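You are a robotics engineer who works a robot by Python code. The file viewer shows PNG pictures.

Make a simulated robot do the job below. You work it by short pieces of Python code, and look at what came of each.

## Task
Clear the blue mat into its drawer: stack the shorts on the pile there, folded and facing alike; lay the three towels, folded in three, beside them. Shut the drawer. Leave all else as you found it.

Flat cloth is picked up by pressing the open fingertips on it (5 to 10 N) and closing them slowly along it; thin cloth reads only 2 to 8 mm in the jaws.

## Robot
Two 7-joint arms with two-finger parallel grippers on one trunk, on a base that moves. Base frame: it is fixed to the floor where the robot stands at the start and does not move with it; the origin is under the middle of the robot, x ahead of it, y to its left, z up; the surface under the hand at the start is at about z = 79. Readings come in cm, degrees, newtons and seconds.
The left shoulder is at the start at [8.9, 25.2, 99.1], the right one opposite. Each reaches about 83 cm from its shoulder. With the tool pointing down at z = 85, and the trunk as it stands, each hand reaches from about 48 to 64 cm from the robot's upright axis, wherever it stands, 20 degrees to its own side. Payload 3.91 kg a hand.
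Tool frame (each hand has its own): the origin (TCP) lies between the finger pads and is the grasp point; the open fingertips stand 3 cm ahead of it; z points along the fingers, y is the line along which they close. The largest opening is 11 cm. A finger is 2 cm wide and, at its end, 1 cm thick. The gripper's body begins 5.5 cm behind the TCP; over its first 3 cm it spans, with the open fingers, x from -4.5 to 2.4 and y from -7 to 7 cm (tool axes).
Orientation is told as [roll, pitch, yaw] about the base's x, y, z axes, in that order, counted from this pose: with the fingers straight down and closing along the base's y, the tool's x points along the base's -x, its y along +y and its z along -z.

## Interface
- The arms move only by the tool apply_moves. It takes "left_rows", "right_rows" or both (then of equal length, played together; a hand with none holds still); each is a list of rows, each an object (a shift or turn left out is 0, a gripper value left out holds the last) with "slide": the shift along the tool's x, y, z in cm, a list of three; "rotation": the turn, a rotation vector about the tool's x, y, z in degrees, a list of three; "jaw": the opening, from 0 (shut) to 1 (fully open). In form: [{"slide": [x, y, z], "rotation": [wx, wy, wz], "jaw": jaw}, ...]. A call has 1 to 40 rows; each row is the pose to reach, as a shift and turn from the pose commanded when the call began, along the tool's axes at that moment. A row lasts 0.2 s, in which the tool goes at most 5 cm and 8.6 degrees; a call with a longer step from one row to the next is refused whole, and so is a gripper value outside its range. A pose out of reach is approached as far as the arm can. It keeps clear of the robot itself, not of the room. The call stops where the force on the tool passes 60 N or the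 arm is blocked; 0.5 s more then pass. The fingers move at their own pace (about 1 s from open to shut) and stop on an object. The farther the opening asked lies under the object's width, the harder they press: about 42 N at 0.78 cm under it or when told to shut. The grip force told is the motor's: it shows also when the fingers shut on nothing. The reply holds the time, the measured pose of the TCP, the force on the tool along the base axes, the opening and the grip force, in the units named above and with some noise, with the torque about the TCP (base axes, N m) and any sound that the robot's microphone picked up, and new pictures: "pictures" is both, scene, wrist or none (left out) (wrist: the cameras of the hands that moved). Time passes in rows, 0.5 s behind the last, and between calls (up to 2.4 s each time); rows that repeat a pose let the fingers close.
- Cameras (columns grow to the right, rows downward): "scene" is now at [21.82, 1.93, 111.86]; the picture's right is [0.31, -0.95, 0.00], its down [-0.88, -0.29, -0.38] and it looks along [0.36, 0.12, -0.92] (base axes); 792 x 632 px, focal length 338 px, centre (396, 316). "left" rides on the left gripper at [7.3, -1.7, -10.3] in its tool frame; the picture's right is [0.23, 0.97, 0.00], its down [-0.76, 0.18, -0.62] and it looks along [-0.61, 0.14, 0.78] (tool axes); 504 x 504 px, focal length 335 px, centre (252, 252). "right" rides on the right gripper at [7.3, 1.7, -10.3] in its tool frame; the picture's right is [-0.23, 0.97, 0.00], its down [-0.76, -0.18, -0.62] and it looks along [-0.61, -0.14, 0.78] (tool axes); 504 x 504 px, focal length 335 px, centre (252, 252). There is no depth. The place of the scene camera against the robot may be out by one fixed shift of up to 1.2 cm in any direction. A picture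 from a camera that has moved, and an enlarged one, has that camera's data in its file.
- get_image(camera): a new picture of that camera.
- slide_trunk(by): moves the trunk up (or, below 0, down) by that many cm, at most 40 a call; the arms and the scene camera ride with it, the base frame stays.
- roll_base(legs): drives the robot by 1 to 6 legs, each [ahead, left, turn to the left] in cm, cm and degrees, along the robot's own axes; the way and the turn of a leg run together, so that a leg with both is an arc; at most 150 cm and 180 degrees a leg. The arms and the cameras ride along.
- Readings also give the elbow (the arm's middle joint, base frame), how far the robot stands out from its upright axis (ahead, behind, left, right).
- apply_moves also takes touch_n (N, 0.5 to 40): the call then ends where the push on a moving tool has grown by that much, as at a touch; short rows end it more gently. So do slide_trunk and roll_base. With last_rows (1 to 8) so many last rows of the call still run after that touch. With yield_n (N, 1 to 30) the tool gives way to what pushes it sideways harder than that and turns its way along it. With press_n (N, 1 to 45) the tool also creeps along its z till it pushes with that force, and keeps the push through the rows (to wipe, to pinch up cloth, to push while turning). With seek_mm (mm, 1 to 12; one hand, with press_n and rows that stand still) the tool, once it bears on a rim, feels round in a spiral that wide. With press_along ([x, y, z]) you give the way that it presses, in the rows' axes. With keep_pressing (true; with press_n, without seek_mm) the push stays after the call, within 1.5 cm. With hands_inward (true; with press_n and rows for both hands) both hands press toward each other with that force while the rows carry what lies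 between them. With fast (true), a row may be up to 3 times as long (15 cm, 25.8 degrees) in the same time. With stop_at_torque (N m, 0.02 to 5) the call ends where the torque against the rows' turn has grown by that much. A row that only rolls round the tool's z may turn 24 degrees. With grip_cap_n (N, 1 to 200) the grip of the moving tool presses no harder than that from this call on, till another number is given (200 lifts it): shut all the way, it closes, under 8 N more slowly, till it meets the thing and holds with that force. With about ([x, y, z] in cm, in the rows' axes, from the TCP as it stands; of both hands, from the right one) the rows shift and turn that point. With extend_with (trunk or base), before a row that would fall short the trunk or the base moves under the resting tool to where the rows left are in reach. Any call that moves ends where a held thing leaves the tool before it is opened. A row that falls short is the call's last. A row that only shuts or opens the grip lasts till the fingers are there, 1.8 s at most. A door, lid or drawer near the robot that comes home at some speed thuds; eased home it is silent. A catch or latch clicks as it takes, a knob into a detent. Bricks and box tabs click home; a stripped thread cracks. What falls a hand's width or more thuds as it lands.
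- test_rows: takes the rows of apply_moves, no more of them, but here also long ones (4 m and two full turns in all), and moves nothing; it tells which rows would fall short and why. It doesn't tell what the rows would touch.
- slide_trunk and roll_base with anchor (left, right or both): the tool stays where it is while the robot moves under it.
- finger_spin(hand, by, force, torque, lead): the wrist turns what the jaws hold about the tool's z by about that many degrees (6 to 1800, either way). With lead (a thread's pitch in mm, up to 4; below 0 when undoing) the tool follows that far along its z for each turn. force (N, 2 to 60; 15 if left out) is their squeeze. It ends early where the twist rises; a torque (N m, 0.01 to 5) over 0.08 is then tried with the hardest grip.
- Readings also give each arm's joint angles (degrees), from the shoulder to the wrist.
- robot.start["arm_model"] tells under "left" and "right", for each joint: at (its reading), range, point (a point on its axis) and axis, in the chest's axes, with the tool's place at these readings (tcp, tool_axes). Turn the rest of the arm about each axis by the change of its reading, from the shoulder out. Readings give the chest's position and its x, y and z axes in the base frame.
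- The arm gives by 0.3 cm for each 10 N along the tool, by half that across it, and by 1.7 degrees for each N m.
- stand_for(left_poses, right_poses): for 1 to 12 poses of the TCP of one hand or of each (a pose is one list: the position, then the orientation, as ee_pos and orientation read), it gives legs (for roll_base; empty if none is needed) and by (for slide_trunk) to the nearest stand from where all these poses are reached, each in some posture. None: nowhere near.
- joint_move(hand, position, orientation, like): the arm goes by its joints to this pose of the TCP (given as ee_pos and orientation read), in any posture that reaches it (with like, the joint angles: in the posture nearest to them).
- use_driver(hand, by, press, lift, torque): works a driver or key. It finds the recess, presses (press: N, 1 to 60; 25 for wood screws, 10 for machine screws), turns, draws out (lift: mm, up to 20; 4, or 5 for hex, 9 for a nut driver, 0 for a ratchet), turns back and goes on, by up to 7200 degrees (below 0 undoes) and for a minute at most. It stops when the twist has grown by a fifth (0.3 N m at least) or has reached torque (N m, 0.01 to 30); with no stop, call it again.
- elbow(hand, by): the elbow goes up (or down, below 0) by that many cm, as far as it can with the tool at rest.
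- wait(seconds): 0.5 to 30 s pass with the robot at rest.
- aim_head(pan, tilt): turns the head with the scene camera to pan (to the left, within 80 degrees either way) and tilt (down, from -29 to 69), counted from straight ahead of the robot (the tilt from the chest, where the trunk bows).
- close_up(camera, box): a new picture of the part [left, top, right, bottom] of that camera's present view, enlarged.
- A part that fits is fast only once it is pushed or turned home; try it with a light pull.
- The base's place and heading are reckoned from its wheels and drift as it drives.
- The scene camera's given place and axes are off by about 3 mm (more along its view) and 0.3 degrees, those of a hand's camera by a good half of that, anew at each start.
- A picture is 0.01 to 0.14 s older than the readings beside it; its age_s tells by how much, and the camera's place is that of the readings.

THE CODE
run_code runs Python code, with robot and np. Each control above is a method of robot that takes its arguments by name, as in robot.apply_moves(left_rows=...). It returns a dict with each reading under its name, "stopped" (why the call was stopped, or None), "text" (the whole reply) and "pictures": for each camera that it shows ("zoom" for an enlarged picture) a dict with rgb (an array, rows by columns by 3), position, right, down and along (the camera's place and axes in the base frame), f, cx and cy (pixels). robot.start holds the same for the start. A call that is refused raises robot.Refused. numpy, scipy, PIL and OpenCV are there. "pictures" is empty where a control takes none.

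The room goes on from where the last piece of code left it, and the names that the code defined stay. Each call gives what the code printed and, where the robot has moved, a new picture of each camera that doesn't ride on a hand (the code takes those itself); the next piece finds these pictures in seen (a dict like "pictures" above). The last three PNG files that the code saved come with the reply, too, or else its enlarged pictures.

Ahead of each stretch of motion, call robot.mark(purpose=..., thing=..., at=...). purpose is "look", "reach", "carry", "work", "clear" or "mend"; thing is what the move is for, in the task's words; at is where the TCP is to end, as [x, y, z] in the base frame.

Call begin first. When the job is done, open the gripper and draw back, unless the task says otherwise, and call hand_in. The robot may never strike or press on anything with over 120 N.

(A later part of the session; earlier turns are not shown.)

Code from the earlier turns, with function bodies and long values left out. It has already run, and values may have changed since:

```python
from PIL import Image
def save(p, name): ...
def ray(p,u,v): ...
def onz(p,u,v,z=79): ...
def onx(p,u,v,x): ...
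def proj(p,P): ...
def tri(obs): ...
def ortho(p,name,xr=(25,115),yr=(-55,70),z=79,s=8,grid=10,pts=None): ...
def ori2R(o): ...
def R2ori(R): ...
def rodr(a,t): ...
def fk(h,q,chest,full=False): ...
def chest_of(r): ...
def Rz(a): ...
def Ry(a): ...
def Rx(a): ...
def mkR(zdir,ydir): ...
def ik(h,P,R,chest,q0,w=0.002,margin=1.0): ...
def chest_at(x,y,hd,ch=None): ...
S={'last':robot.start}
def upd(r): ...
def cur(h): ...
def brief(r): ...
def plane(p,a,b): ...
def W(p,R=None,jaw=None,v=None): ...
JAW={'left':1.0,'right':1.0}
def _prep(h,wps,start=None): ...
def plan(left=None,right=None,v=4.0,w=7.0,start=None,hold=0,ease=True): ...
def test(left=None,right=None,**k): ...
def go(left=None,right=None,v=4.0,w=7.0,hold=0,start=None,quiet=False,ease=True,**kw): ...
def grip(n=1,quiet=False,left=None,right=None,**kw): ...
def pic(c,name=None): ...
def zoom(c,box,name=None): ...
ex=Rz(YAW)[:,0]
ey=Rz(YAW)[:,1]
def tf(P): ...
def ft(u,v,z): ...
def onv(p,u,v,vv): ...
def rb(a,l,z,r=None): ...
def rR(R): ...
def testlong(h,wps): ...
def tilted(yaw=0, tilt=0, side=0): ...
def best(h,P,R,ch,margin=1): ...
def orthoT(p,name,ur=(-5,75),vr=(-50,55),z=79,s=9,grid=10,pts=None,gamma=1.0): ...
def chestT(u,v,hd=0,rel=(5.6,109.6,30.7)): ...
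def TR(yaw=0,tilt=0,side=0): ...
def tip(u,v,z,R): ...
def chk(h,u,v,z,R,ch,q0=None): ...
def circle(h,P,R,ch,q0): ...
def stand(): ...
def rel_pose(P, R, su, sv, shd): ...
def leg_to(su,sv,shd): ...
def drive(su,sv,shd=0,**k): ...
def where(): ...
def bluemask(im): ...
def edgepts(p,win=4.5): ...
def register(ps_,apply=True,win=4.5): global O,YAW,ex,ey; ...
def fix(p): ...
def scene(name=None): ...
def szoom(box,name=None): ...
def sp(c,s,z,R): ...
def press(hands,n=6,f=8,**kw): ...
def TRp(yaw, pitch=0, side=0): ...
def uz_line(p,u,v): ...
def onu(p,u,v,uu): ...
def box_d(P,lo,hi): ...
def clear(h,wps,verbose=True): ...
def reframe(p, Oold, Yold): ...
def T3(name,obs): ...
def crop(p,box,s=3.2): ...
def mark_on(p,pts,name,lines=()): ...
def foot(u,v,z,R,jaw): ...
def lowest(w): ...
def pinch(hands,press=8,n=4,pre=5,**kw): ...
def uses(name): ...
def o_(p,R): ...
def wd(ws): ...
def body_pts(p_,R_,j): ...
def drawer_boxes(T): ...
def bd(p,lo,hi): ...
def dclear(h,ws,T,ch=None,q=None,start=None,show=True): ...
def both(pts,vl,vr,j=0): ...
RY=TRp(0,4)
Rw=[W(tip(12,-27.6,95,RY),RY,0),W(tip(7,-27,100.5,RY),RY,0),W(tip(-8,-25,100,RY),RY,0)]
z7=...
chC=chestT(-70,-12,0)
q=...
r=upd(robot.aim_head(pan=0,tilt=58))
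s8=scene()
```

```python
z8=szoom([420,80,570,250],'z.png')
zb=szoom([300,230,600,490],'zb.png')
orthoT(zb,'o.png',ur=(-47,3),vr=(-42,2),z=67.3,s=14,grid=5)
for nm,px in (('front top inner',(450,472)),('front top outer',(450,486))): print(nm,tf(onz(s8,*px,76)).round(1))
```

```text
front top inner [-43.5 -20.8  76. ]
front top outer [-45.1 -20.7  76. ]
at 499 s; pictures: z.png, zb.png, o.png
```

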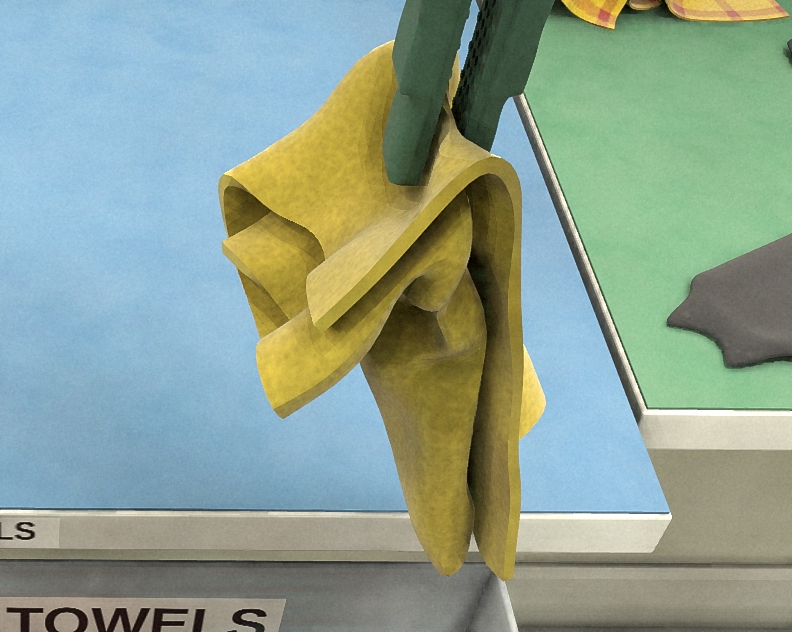

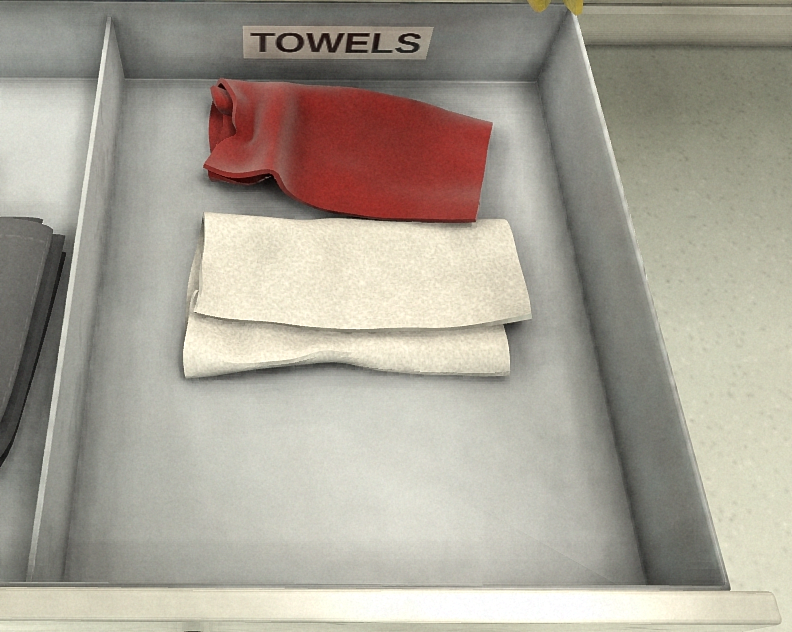

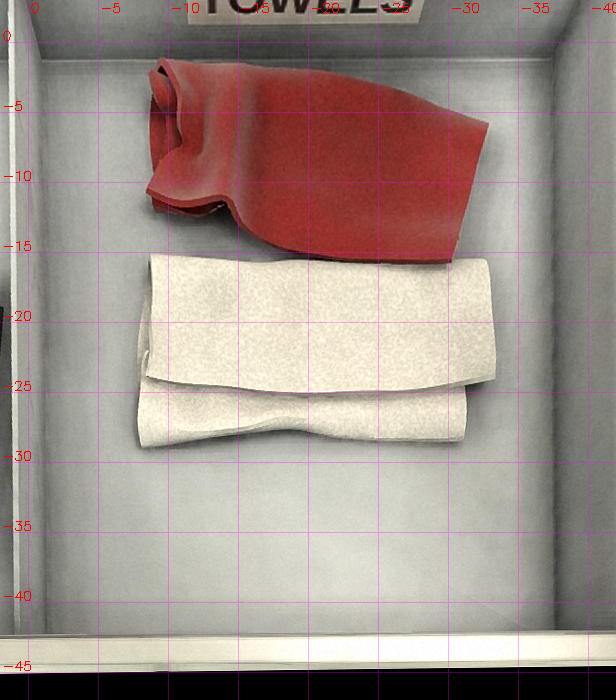

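```python
z7b=dict(z7);z7b['position']=list(np.array(z7['position'])+np.array([26.15,-11.84,103.04])-np.array([25.96,-12.45,103.0]))
tp=tf(cur('right')[0]+3*cur('right')[1][:,2]);print(tp)
for nm,a,b in (('front fold low',(497,476),(450,574)),('top flap low front',(568,474),(512,578)),('left end front fold',(402,353),(283,417)),('left end back',(285,152),(224,177)),('left flap corner',(466,276),(325,329)),('finger tip',(495,143),(405,184))):
    print((T3(nm,[(z7b,*a),(z8,*b)])-tp).round(1))
print([ (tf(onz(z8,543,415,zz))-tp).round(1) for zz in (82,84,86)])
```

```text
[ -7.26 -26.17 100.05]
front fold low [-11.2 -30.9  85.8] 3.5
[ -4.   -4.7 -14.3]
top flap low front [-12.7 -32.8  87.1] 3.3
[ -5.5  -6.6 -13. ]
left end front fold [-12.5 -22.5  94.5] 7.1
[-5.2  3.7 -5.6]
left end back [ -3.9 -20.5  98. ] 4.5
[ 3.4  5.6 -2.1]
left flap corner [-13.1 -23.1  98.2] 6.3
[-5.8  3.1 -1.8]
finger tip [ -8.4 -25.8 100.3] 6.5
[-1.1  0.4  0.3]
[array([ 10.8, -12.9, -18. ]), array([  8.2, -11.6, -16. ]), array([  5.6, -10.4, -14. ])]
at 499 s; pictures: none, as the robot has not moved
```

```python
R2=TRp(0,2)
Rw=[W(tip(u,v,z,R2),R2,0,sp) for u,v,z,sp in [(-21,-25.6,95.5,3),(-33,-24.9,88.5,2.8),(-36.2,-24.7,83.3,1.8),(-36.2,-24.2,80.2,1.4),(-36,-20,76.8,1.6),(-35.8,-15.7,72.6,1.6),(-35.7,-14.9,70,1.2),(-35.7,-15.2,67.0,1.1)]]
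r=test(right=Rw);o=dclear('right',Rw,45.0)
if 'every row' in r['text'] and o[0].min()>1.5:
    r=go(right=Rw);where()
    pr=pic('right','r.png')
    zb=szoom([300,230,600,490],'zb.png')
```

```text
rows 29
every row is in reach
right hand [22.2 22.6 23.4 24.4 24.9 24.  23.  21.4 18.7 16.4 14.4 12.4 10.7  9.4  8.3  7.5  7.   6.7  6.5  6.4  6.5  6.5  6.5  6.5  5.9  5.4  4.8  3.7  3.3] 
  arm [32. 31. 30. 30. 29. 29. 28. 27. 26. 25. 24. 23. 22. 21. 20. 19. 18. 17. 16. 16. 15. 14. 14. 13. 12. 11. 10.  9.  8.] q [ 89.  18. -95. 114.  55. -89.  98.] elb [-34. -46.  91.]
t 505.2 stopped: None | base [-34.9, 5.1, -3.8] trunk [-34.9, 16.6] chest [-29.54, 4.92, 109.53]
  left [3.87, 23.1, 90.89] [4.0, 0.2, -94.1] F [4.1, 2.6, 0.1] w 3.36 gf 0.0 q [115.0, 53.4, -80.8, 136.1, 86.9, -95.2, -8.4] elb [-2.5, 53.51, 106.7]
  right [-1.32, 1.24, 70.04] [0.0, -2.1, -4.7] F [-0.5, 1.2, 2.4] w 0.77 gf 38.1 q [93.5, 17.4, -99.6, 113.8, 56.9, -85.7, 101.2] elb [-1.19, -29.28, 93.09]
  >> right joints allow a turn about the tool's z of: [100.0, -290.0]
left tip [-32.13   6.98  87.9 ] elbow [-41.  37. 107.]
right tip [-35.72 -15.23  67.04] elbow [-33. -46.  93.]
at 505 s; pictures: scene, r.png, zb.png
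```

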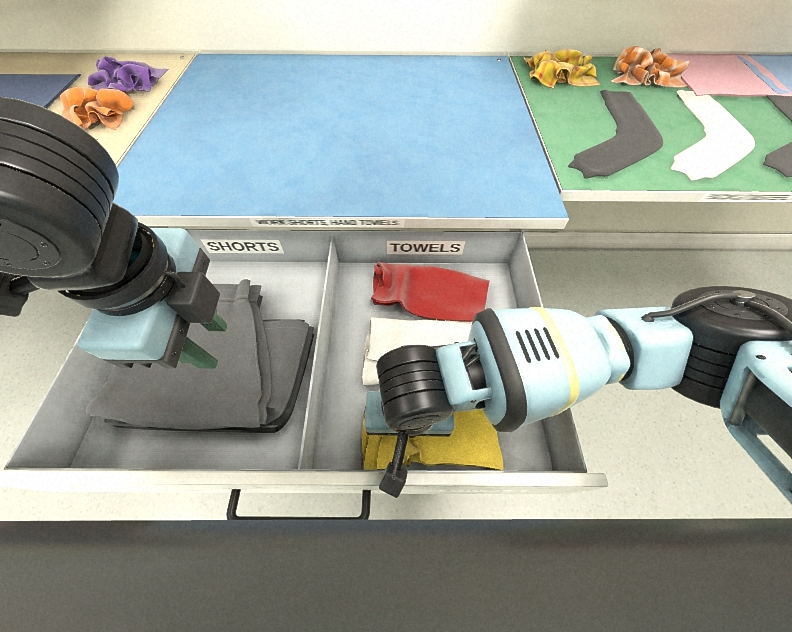

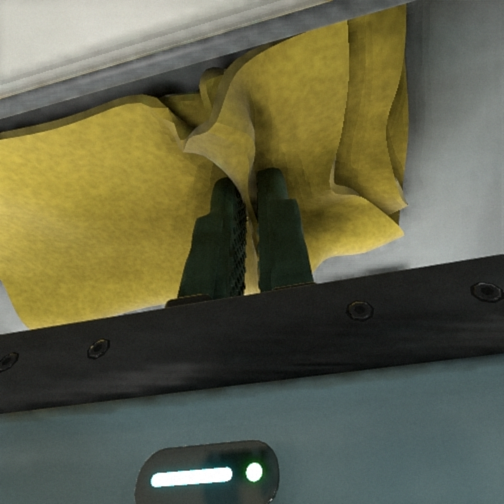

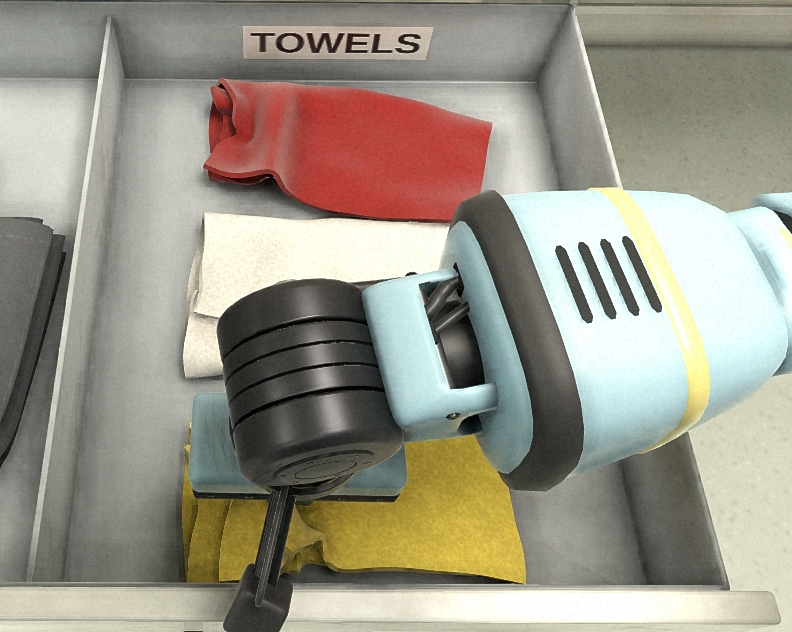

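```python
robot.mark(purpose="work",thing="yellow towel (spread flat)",at=[float(a) for a in tip(-35.2,-13.4,66.4,R2)])
r=upd(robot.apply_moves(right_rows=[dict(slide=[0,0,0.25]),dict(slide=[0,0,0.4])]+[dict(slide=[0,0,0.4])]*3,press_n=8));print(r['right_force']);where()
if r['right_force'][2]>4:
    n=8
    rows=[dict(jaw=float(j),slide=[float(-s*0.25),float(s),0]) for j,s in zip(np.linspace(0.15,0.72,n),np.linspace(0.2,1.8,n))]
    rows+= [dict(rows[-1])]
    r=upd(robot.apply_moves(right_rows=rows,press_n=7));JAW['right']=0.72;brief(r);where()
pr=pic('right','r.png')
zb=szoom([300,230,600,490],'zb.png')
```

```text
[-1.3, 0.4, 6.9]
left tip [-32.15   6.97  87.89] elbow [-41.  37. 107.]
right tip [-35.72 -15.19  66.75] elbow [-33. -46.  93.]
t 508.6 stopped: None | base [-34.9, 5.09, -3.8] trunk [-34.9, 16.6] chest [-29.57, 4.9, 109.54]
  left [3.87, 23.09, 90.89] [4.0, 0.2, -94.2] F [4.1, 2.7, 0.3] w 3.36 gf 0.0 q [115.0, 53.4, -80.8, 136.1, 86.9, -95.3, -8.4] elb [-2.49, 53.41, 106.71]
  right [-0.64, 2.97, 69.59] [-0.3, -1.9, -4.4] F [-1.0, -0.3, 3.1] w 7.85 gf 0.1 q [93.0, 14.2, -99.1, 109.9, 57.3, -85.8, 100.1] elb [-0.89, -27.5, 92.69]
  >> right joints allow a turn about the tool's z of: [110.0, -290.0]
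left tip [-32.13   6.97  87.9 ] elbow [-41.  37. 107.]
right tip [-35.19 -13.47  66.59] elbow [-33. -44.  93.]
at 509 s; pictures: scene, r.png, zb.png
```

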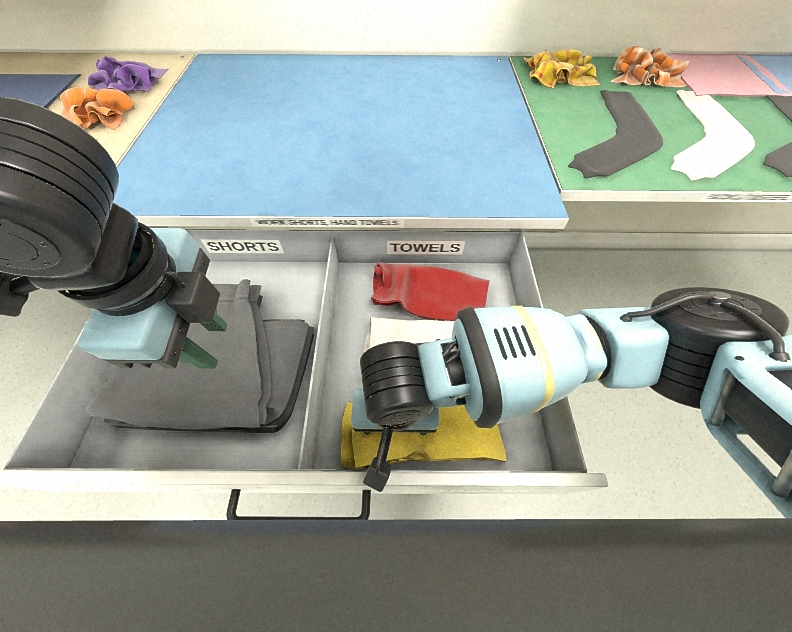

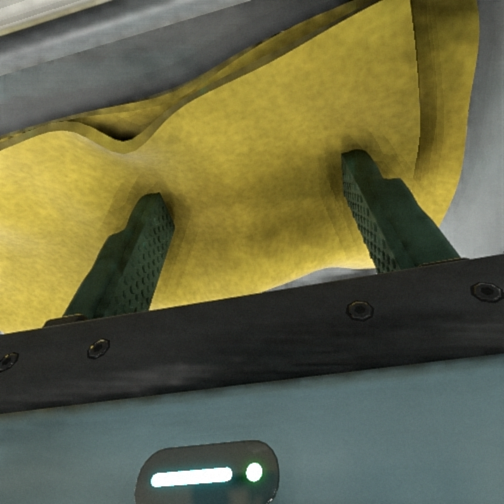

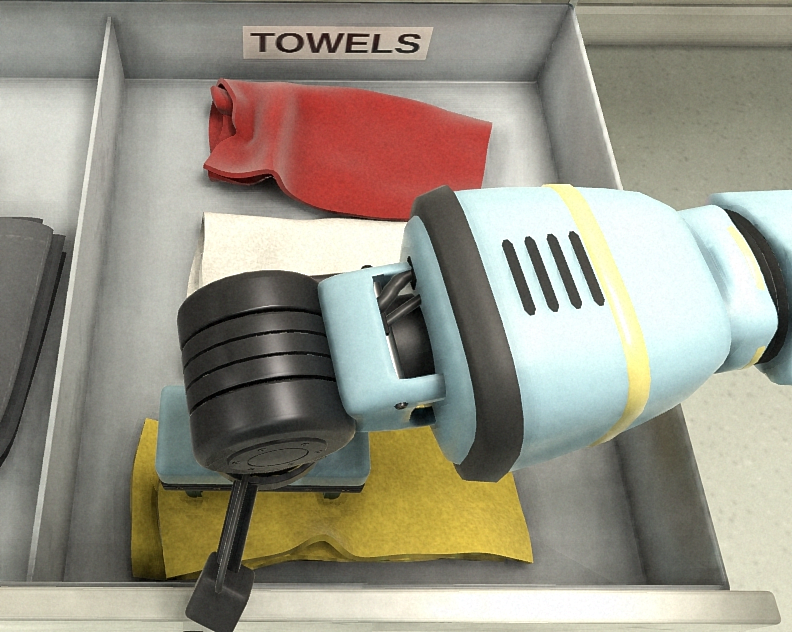

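```python
zr=szoom([360,250,500,330],'z.png')
zl=szoom([362,252,422,316],'zl.png')
orthoT(zr,'o.png',ur=(-20,3),vr=(-38,-2),z=68,s=22,grid=5)
```

```text
at 509 s; pictures: z.png, zl.png, o.png
```

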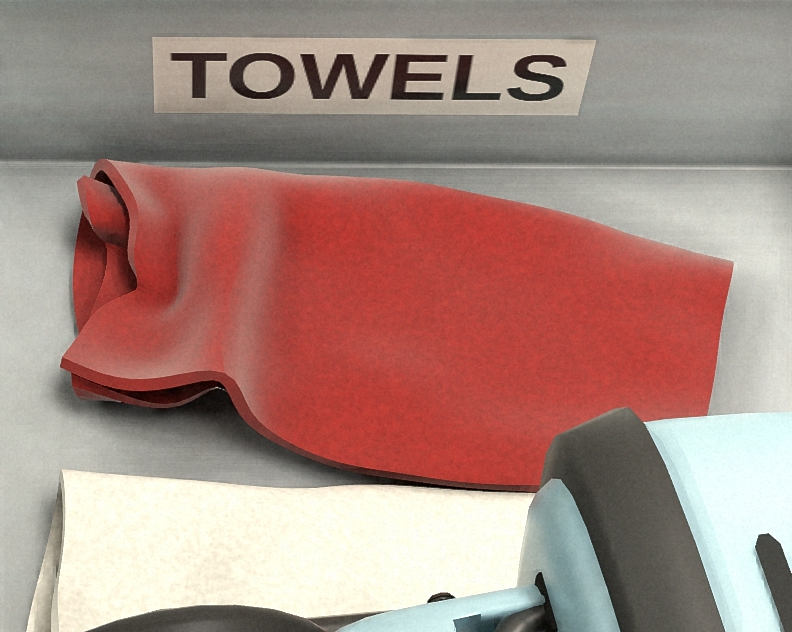

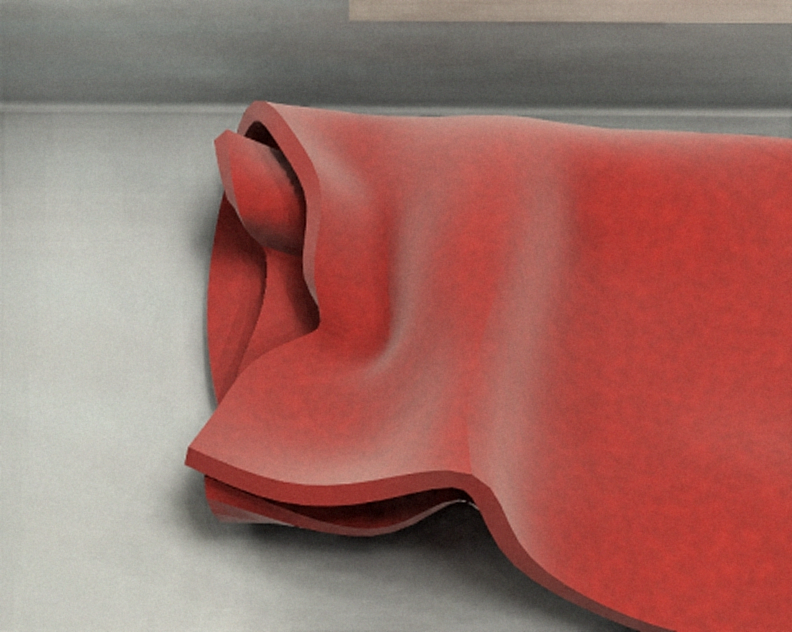

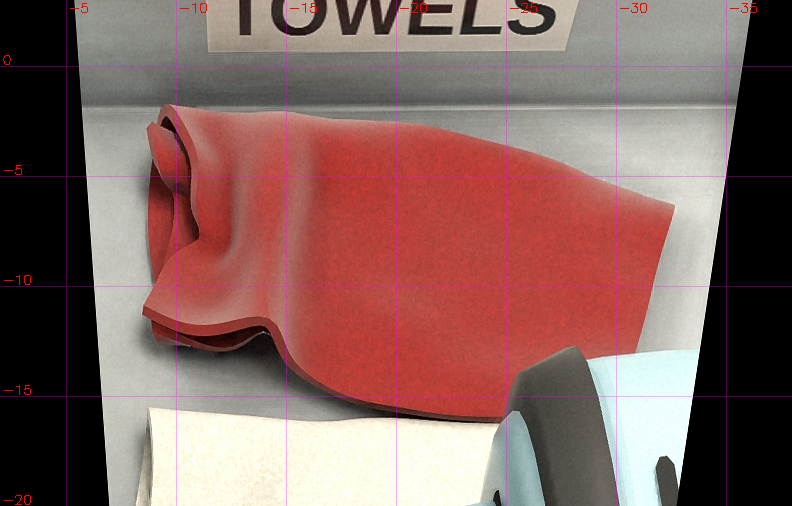

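```python
RLr=TRp(-90,12,-4);RRr=TRp(80,13,0)
Rw=[W(tip(-35.2,-13.5,70.5,R2),R2,0.72,2),W(tip(-26,-21,76,TRp(32,7)),TRp(32,7),0.4),W(tip(-13,-28,73,TRp(75,12)),TRp(75,12),0.05),W(tip(-11,-28.7,67.6,RRr),RRr,0.05,v=1.8)]
pL,RL=cur('left')
Lw=[W(tip(-31,6.8,87.5,RL),RL,0.3),W(tip(-22,2,84,TRp(-90,7,-2)),TRp(-90,7,-2),0.28),W(tip(-9.5,-10.6,75,RLr),RLr,0.27),W(tip(-7.9,-11.5,67.2,RLr),RLr,0.27,v=1.8)]
r=test(left=Lw,right=Rw)
o1=dclear('left',Lw,45);o2=dclear('right',Rw,45)
```

```text
rows 19
every row is in reach
left hand [14.  12.4 10.7  9.1  7.3  6.5  7.3  7.9  6.7  5.1  3.8  3.   2.8  2.8] 
  arm [24. 24. 23. 23. 22. 21. 20. 17. 16. 14. 12. 11. 10.  9.] q [100.   7. -91.  61.  65. -67. -32.] elb [-32.  13.  96.]
right hand [ 4.   5.9  6.5  7.8  9.8 11.4 12.4 13.4 12.5 11.5 10.5  9.5  8.3  7.2  6.   5.5  4.6] 
  arm [ 9. 11. 12. 14. 16. 18. 19. 19. 19. 19. 18. 17. 17. 16. 14. 12. 12.] q [ 106.   29. -103.   85.   66.  -64.  -15.] elb [-33. -52. 100.]
at 509 s; pictures: scene
```

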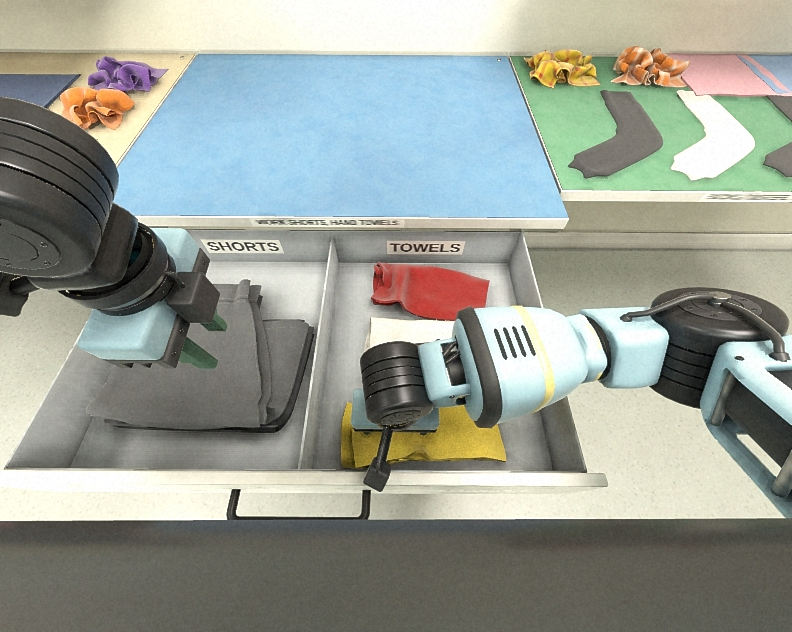

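```python
robot.mark(purpose="mend",thing="red towel (straighten)",at=[float(a) for a in tip(-8.2,-30.8,67,TRp(90,13))])
r=go(left=Lw,right=Rw,quiet=True);print(r['stopped'],r['left_force'],r['right_force'])
r=press(['left','right'],n=6,f=7)
pl=pic('left','l.png');pr=pic('right','r.png')
zb=szoom([300,230,600,490],'zb.png')
```

```text
None [4.4, 2.9, 0.4] [0.2, 0.9, 0.3]
t 514.5 stopped: None | base [-34.9, 5.1, -3.8] trunk [-34.9, 16.6] chest [-29.62, 4.91, 109.51]
  left [26.44, 3.03, 69.22] [11.8, -4.2, -94.5] F [3.1, 3.5, 6.3] w 2.98 gf 0.0 q [98.8, 5.9, -90.8, 58.3, 64.9, -66.0, -33.2] elb [4.68, 28.4, 95.91]
  right [21.93, -13.98, 69.66] [-12.7, -2.5, 75.6] F [-0.6, 0.6, 4.4] w 0.55 gf 0.0 q [105.4, 28.4, -102.6, 83.4, 65.6, -62.7, -15.1] elb [-0.91, -35.38, 99.71]
  >> left joints allow a turn about the tool's z of: [140.0, -240.0]
  >> right joints allow a turn about the tool's z of: [250.0, -160.0]
left tip [ -7.68 -11.52  66.29] elbow [-32.  12.  96.]
right tip [-10.81 -28.6   66.74] elbow [-33. -52. 100.]
at 514 s; pictures: scene, l.png, r.png, zb.png
```

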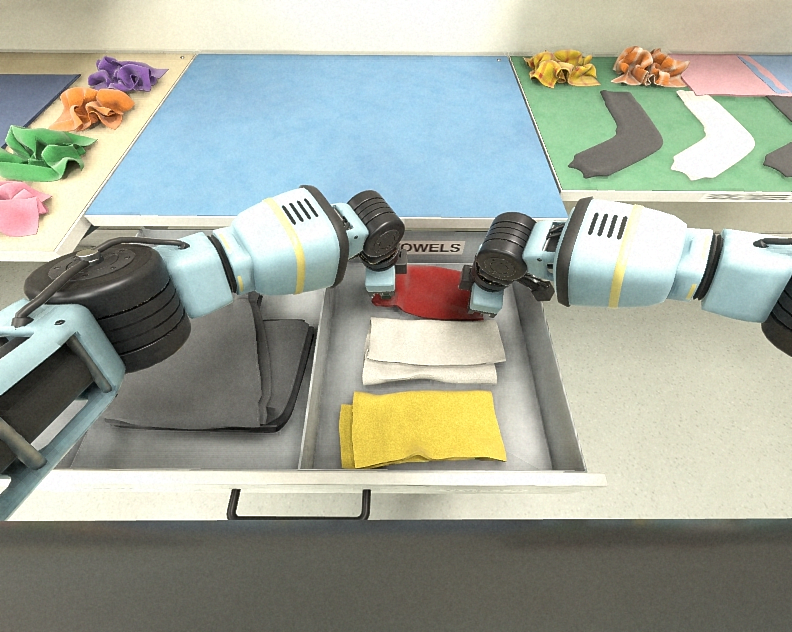

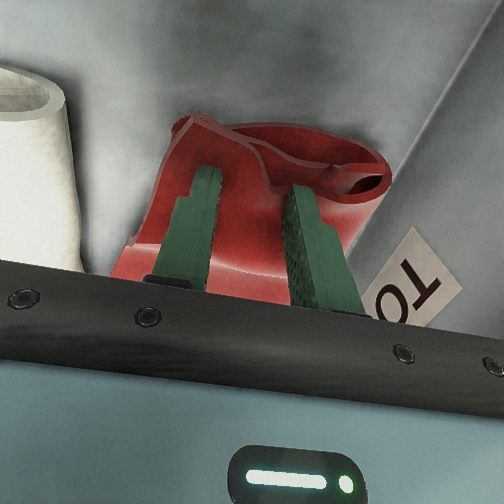

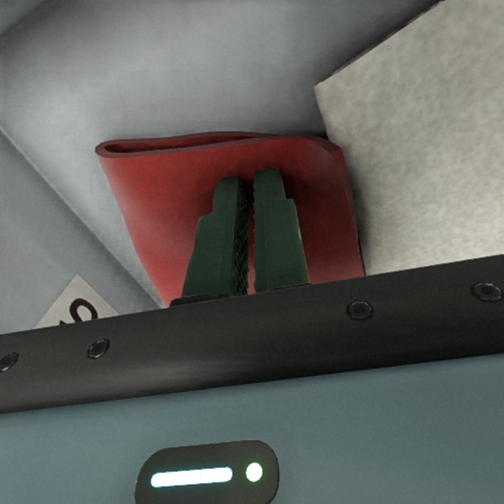

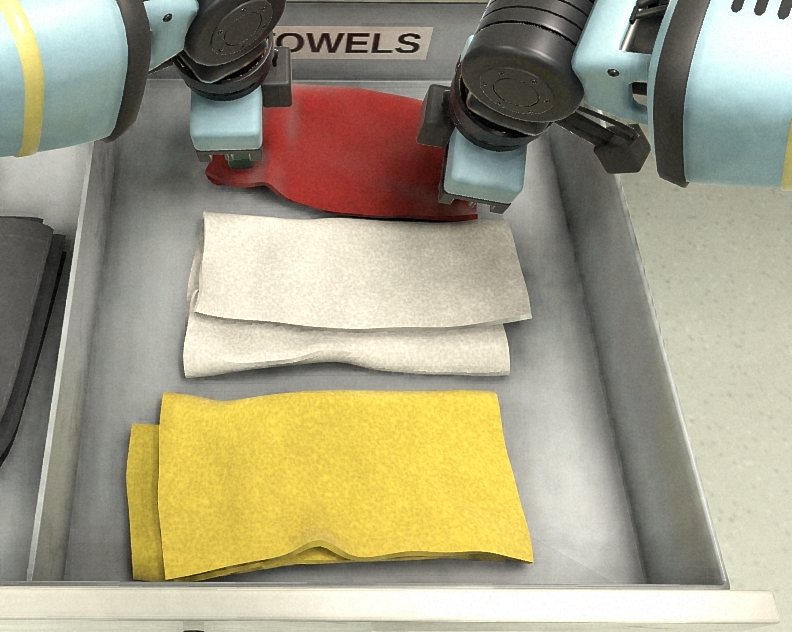

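```python
pl_,Rl_=cur('left');pr_,Rr_=cur('right')
tr=pr_+3*Rr_[:,2];Rn=TRp(91,13,0)
Lw=[W(pl_-ex*0.6+ey*1.2,Rl_)];Rw=[W(tr+ex*2.6-ey*1.3-3*Rn[:,2],Rn)]
r=go(left=Lw,right=Rw,v=0.55,press_n=7,hold=1);where()
pl=pic('left','l.png');pr=pic('right','r.png')
zb=szoom([340,230,520,350],'zb.png')
```

```text
t 516.3 stopped: None | base [-34.9, 5.09, -3.8] trunk [-34.9, 16.6] chest [-29.63, 4.93, 109.5]
  left [25.99, 4.04, 69.15] [11.9, -4.5, -94.6] F [5.2, 0.5, 8.3] w 2.95 gf 0.1 q [98.5, 8.3, -90.7, 61.7, 64.3, -66.0, -32.3] elb [4.7, 29.79, 95.78]
  right [24.37, -15.38, 69.62] [-13.3, -0.1, 86.8] F [-0.6, 1.7, 5.5] w 0.55 gf 0.1 q [105.9, 27.1, -102.8, 77.0, 68.7, -60.6, -32.1] elb [-0.61, -34.79, 99.9]
  >> left joints allow a turn about the tool's z of: [140.0, -240.0]
  >> right joints allow a turn about the tool's z of: [260.0, -140.0]
left tip [ -8.2  -10.57  66.22] elbow [-32.  14.  96.]
right tip [ -8.25 -29.8   66.7 ] elbow [-32. -51. 100.]
at 516 s; pictures: scene, l.png, r.png, zb.png
```

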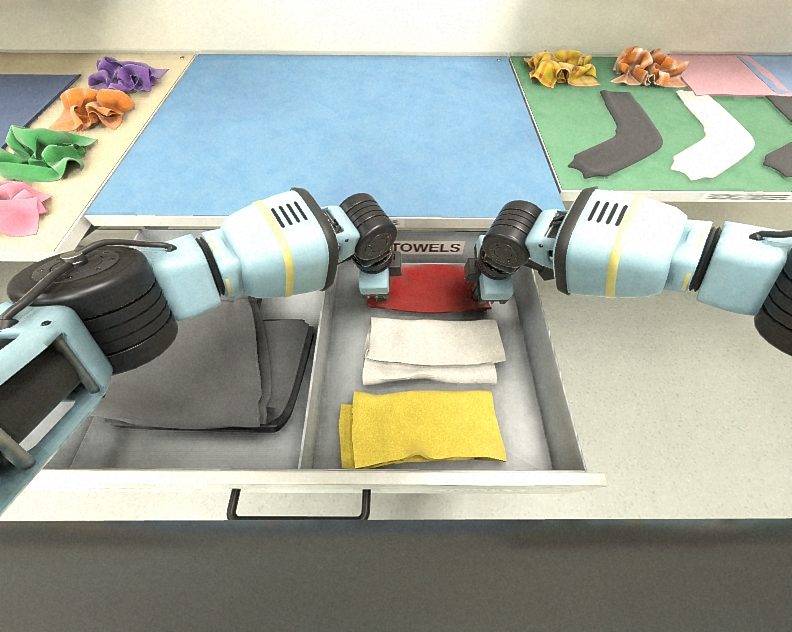

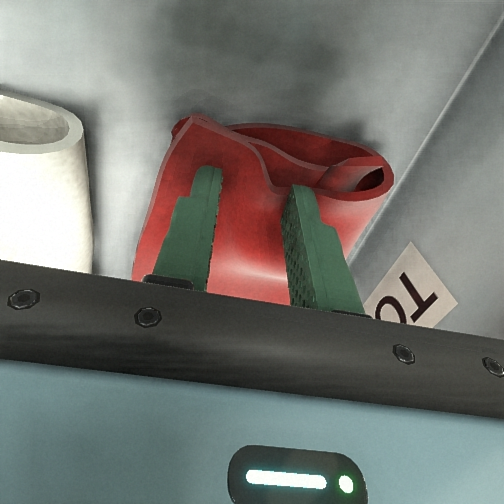

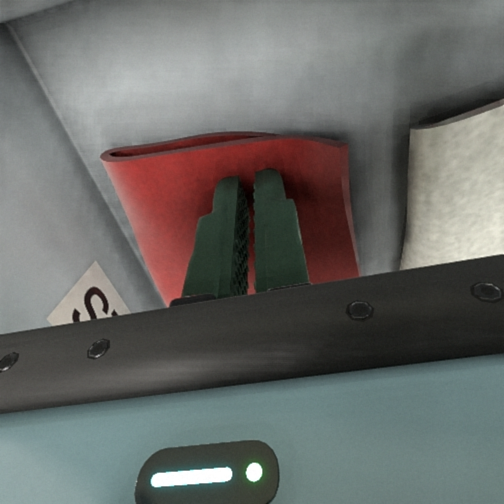

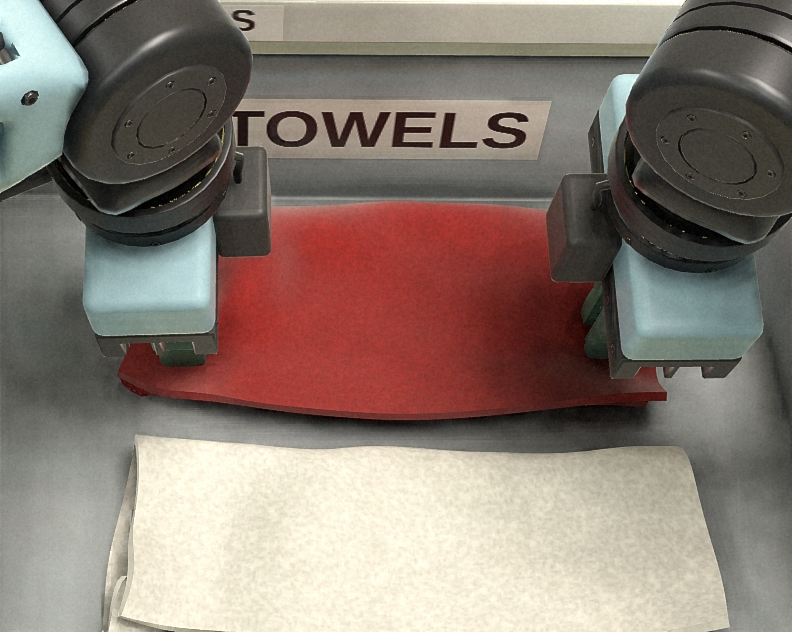

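```python
RLu=TRp(-90,22);RRu=TRp(90,10)
Lw=[W(tip(-9.1,-10.3,70.3,RLr),RLr,0.27,2),W(tip(-12,-8.5,80,TRp(-90,16,-2)),TRp(-90,16,-2),0.3),W(tip(-14,-5,88,RLu),RLu,0.35)]
Rw=[W(tip(-9.2,-29.8,70.8,Rn),Rn,0.05,2),W(tip(-14,-33,80,RRu),RRu,0.2),W(tip(-22,-42,89,RRu),RRu,0.4)]
r=test(left=Lw,right=Rw)
o1=dclear('left',Lw,45);o2=dclear('right',Rw,45)
if 'every row' in r['text'] and min(o1[0].min(),o2[0].min())>1.5:
    robot.mark(purpose="clear",thing="red towel",at=[float(a) for a in Lw[-1]['p']])
    r=go(left=Lw,right=Rw,v=3.5);where()
    zb=szoom([300,230,600,490],'zb.png')
    pl=pic('left','l.png')
```

```text
rows 10
every row is in reach
left hand [ 3.2  3.7  4.9  8.1  8.6 10.1 12.3 13.4] 
  arm [ 9. 11. 13. 17. 20. 23. 25. 26.] q [117.  27. -85. 105.  66. -89. -14.] elb [-32.  24. 107.]
right hand [ 3.4  3.9  5.2  6.9  6.8  8.   9.6 11.7 13.7 14.5] 
  arm [10. 12. 14. 17. 20. 23. 25. 27. 29. 30.] q [128.  63. -95. 121.  85. -85. -30.] elb [-44. -67. 111.]
t 519.2 stopped: None | base [-34.9, 5.1, -3.8] trunk [-34.9, 16.6] chest [-29.54, 4.93, 109.65]
  left [20.03, 9.84, 90.41] [22.0, 0.3, -94.1] F [4.4, 2.9, 0.0] w 3.89 gf 0.0 q [115.7, 26.6, -85.0, 104.8, 64.9, -89.2, -13.1] elb [5.51, 40.21, 106.2]
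  right [9.97, -26.46, 91.81] [-10.0, 0.3, 85.7] F [0.6, 1.4, 0.3] w 4.42 gf 0.2 q [127.7, 62.5, -94.7, 121.4, 84.7, -84.7, -30.3] elb [-13.38, -49.62, 110.49]
  >> left joints allow a turn about the tool's z of: [160.0, -200.0]
  >> right joints allow a turn about the tool's z of: [200.0, -140.0]
left tip [-14.08  -4.99  87.63] elbow [-32.  24. 106.]
right tip [-21.92 -41.99  88.86] elbow [-44. -67. 110.]
at 519 s; pictures: scene, zb.png, l.png
```

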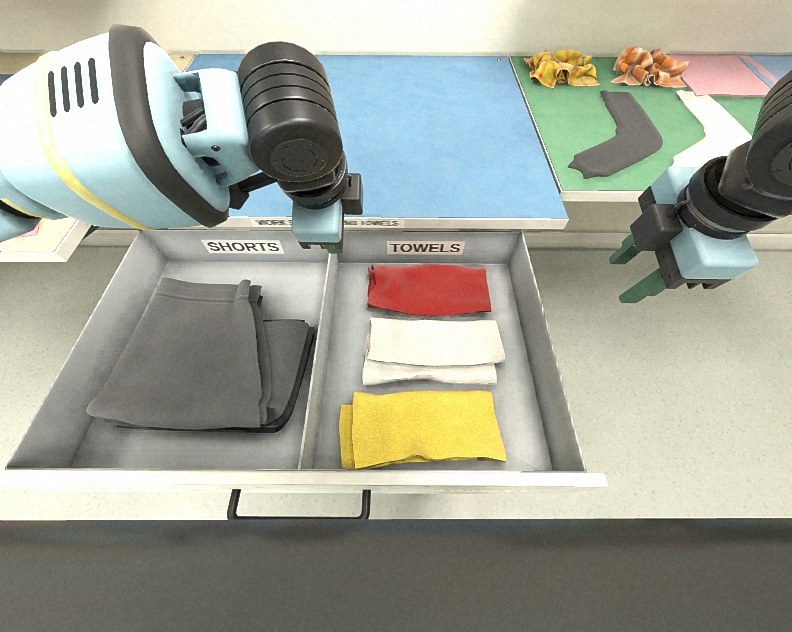

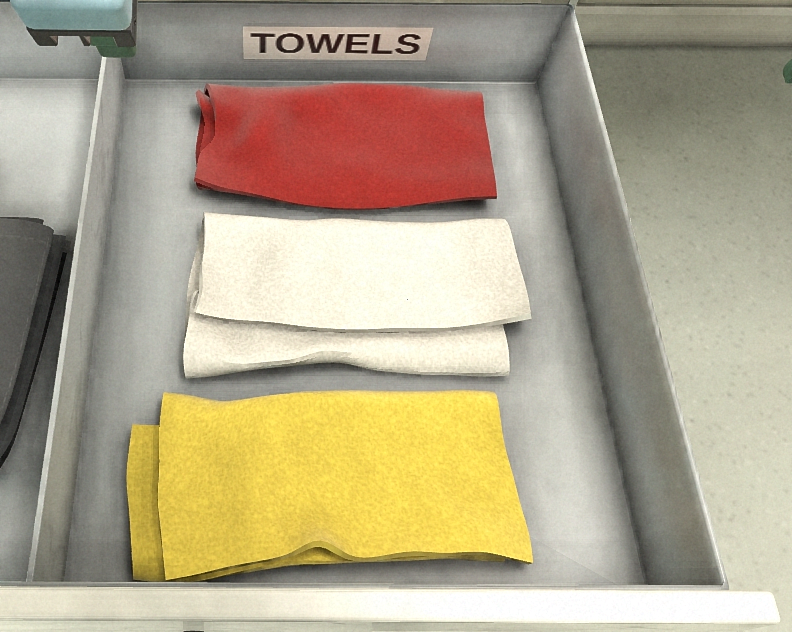

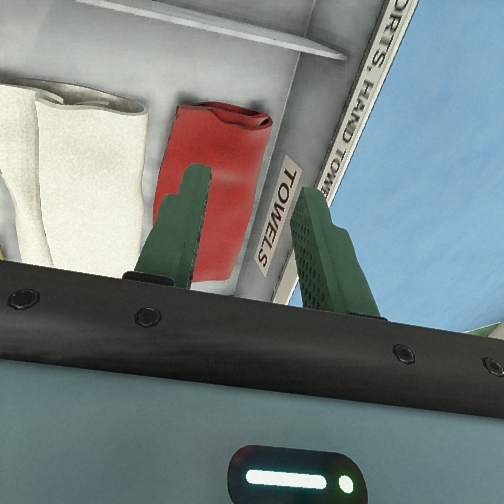

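```python
s9=scene()
za=szoom([60,250,330,450],'za.png')
zr=szoom([350,250,510,330],'zr.png')
zall=szoom([0,210,620,500],'x.png')
orthoT(zall,'o.png',ur=(-47,3),vr=(-42,42),z=67.8,s=12,grid=5)
Image.open('za.png').save('za.png');Image.open('zr.png').save('zr.png');Image.open('o.png').save('o.png')
```

```text
at 519 s; pictures: za.png, zr.png, o.png
```

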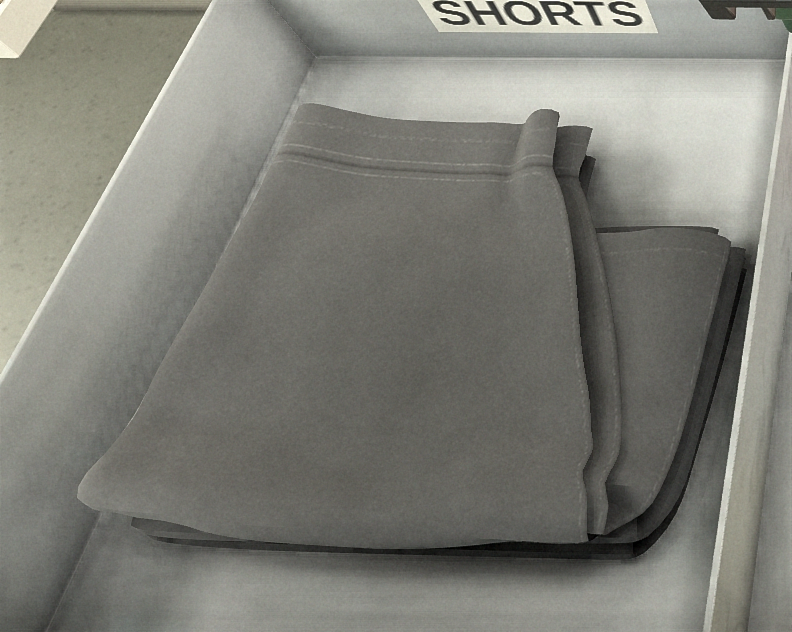

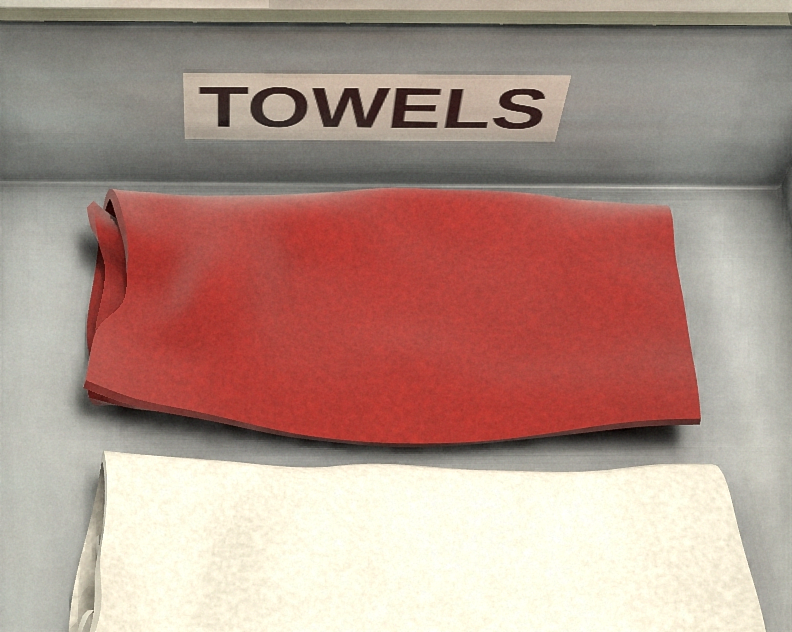

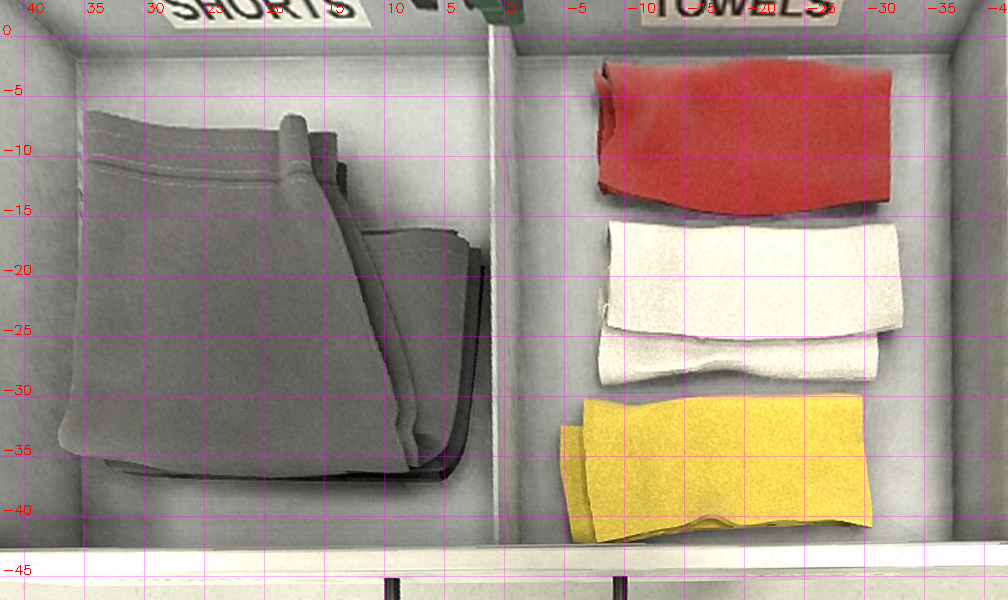

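```python
robot.mark(purpose="reach",thing="drawer handle",at=[float(a) for a in ft(-49.2,0,70.2)])
r=drive(-81.5,-13.5,0)
r=upd(robot.aim_head(pan=0,tilt=48))
s10=scene();register(s10);where();print(stand())
zh=szoom([230,440,430,580],'zh.png')
```

```text
t 520.8 stopped: None | base [-47.1, 6.74, -3.7] trunk [-35.0, 16.4] chest [-41.65, 6.37, 109.64]
  left [8.0, 10.98, 90.41] [22.0, 0.3, -94.5] F [4.5, 2.8, 0.4] w 3.89 gf 0.0 q [115.7, 26.6, -85.0, 104.8, 64.9, -89.1, -13.1] elb [-6.3, 41.41, 106.1]
  right [-2.29, -25.24, 91.84] [-10.0, 0.3, 85.4] F [0.2, 0.9, 0.2] w 4.42 gf 0.1 q [127.7, 62.5, -94.7, 121.3, 84.7, -84.7, -30.3] elb [-25.7, -48.19, 110.59]
  stand [-81.9 -13.3   0.7]
register du -0.25 dv 0.22 dyaw 0.11 {'L': (21, 32), 'R': (58, 65), 'F': (3, 41), 'B': (59, 86)}
left tip [-25.91  -4.97  87.58] elbow [-44.  24. 106.]
right tip [-34.04 -41.88  88.85] elbow [-56. -67. 110.]
(np.float64(-81.7083747221372), np.float64(-13.332201146934603), np.float64(0.6072450301723338))
at 522 s; pictures: scene, zh.png
```

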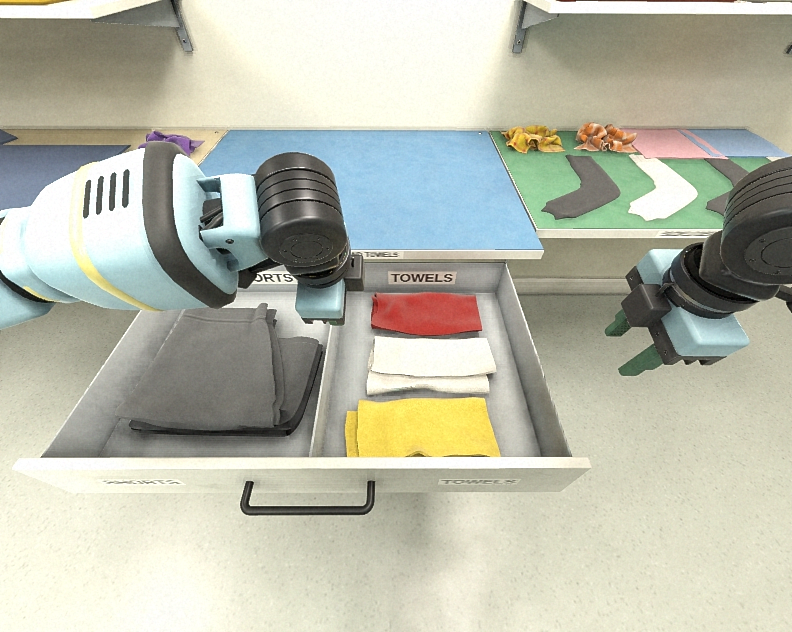

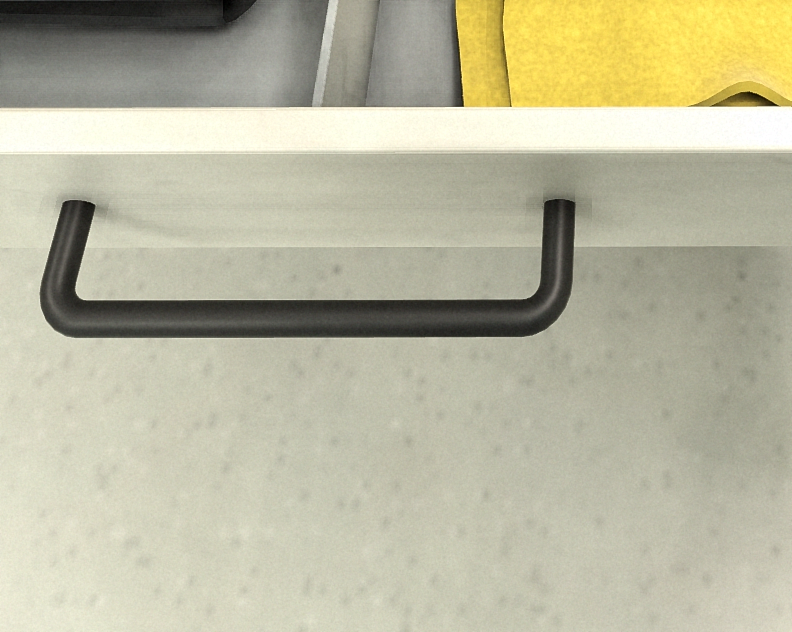

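```python
hb=tf(onz(zh,303,318,70.2));print('bar',hb.round(2),'panel top outer',tf(onz(zh,303,153,76)).round(1))
LH=TRp(-90,70)
barL=ft(hb[0],0,70.0)
preL=barL-LH[:,2]*5.7
cand={}
for nm,pts in dict(
 a=[(-32,-5,87.5,58),(-40.5,-5,85.5,82),(-48,-4,81,85),(-51.3,-2,75.5,81)],
 b=[(-34,-5,87,50),(-42.5,-5,85,72),(-49,-4,80.5,78),(-51.5,-2,75.3,76)]).items():
    Lw=[W(tip(u,v,z,TRp(-90,pt)),TRp(-90,pt),0.35) for u,v,z,pt in pts]+[W(preL,LH,0.35,v=2.2)]
    print(nm);r=test(left=Lw);o=dclear('left',Lw,45.0);cand[nm]=Lw
    gL=barL-LH[:,2]*0.9
    print(testlong('left',Lw+[W(gL,LH),W(gL+ex*22,LH),W(gL+ex*45.3,LH)])['text'])
```

```text
bar [-48.89  -0.89  70.2 ] panel top outer [-45.1  -1.3  76. ]
a
rows 16
every row is in reach
left hand [12.9 12.6 12.4 12.1 11.3  9.8  8.2  6.7  6.1  5.6  3.9  4.3  3.4  2.8  2.8  2.3] 
  arm [24. 23. 22. 20. 19. 17. 16. 11.  7.  6.  7.  9. 11. 11. 12. 12.] q [  58.   35. -115.  130.  -56. -108.    9.] elb [-62.  29.  83.]
every row is in reach
b
rows 14
every row is in reach
left hand [12.8 12.5 12.1 11.6 10.4  8.9  7.2  5.8  4.5  5.1  3.7  3.   3.   2.3] 
  arm [23. 23. 22. 20. 19. 17.  6.  7.  8. 10. 11. 12. 13. 13.] q [  57.   36. -113.  130.  -57. -106.    8.] elb [-63.  29.  82.]
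every row is in reach
at 522 s; pictures: scene
```

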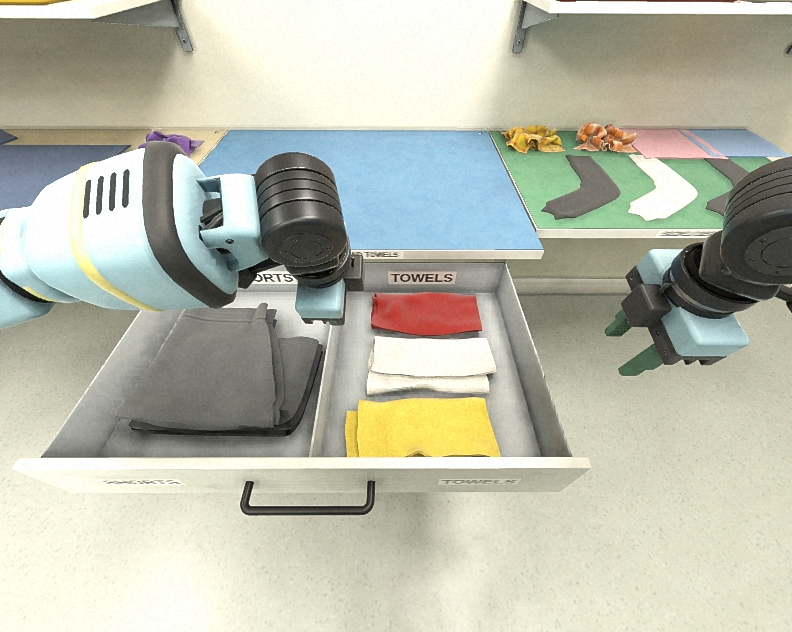

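```python
Lw=cand['a']
r=go(left=Lw);where()
pl=pic('left','l0.png')
mark_on(pl,[(hb[0],0,70.0)],'l.png',lines=[((hb[0],-8,70.0),(hb[0],8,70.0))])
```

```text
t 526.1 stopped: None | base [-47.14, 6.75, -3.7] trunk [-35.0, 16.4] chest [-41.62, 6.37, 109.65]
  left [-18.81, 17.9, 71.99] [70.1, -0.2, -94.1] F [5.1, 3.0, 0.2] w 3.89 gf 0.0 q [39.8, 39.1, -94.9, 130.0, -64.1, -93.7, 1.1] elb [-32.72, 49.7, 81.2]
  right [-2.27, -25.24, 91.81] [-10.0, 0.3, 85.3] F [0.7, 0.9, 0.2] w 4.42 gf 0.0 q [127.7, 62.5, -94.7, 121.3, 84.7, -84.7, -30.3] elb [-25.81, -48.18, 110.6]
  >> left joints allow a turn about the tool's z of: [180.0, -180.0]
left tip [-51.47  -0.08  70.97] elbow [-71.  31.  81.]
right tip [-34.04 -41.88  88.86] elbow [-56. -67. 111.]
at 526 s; pictures: scene, l0.png, l.png
```

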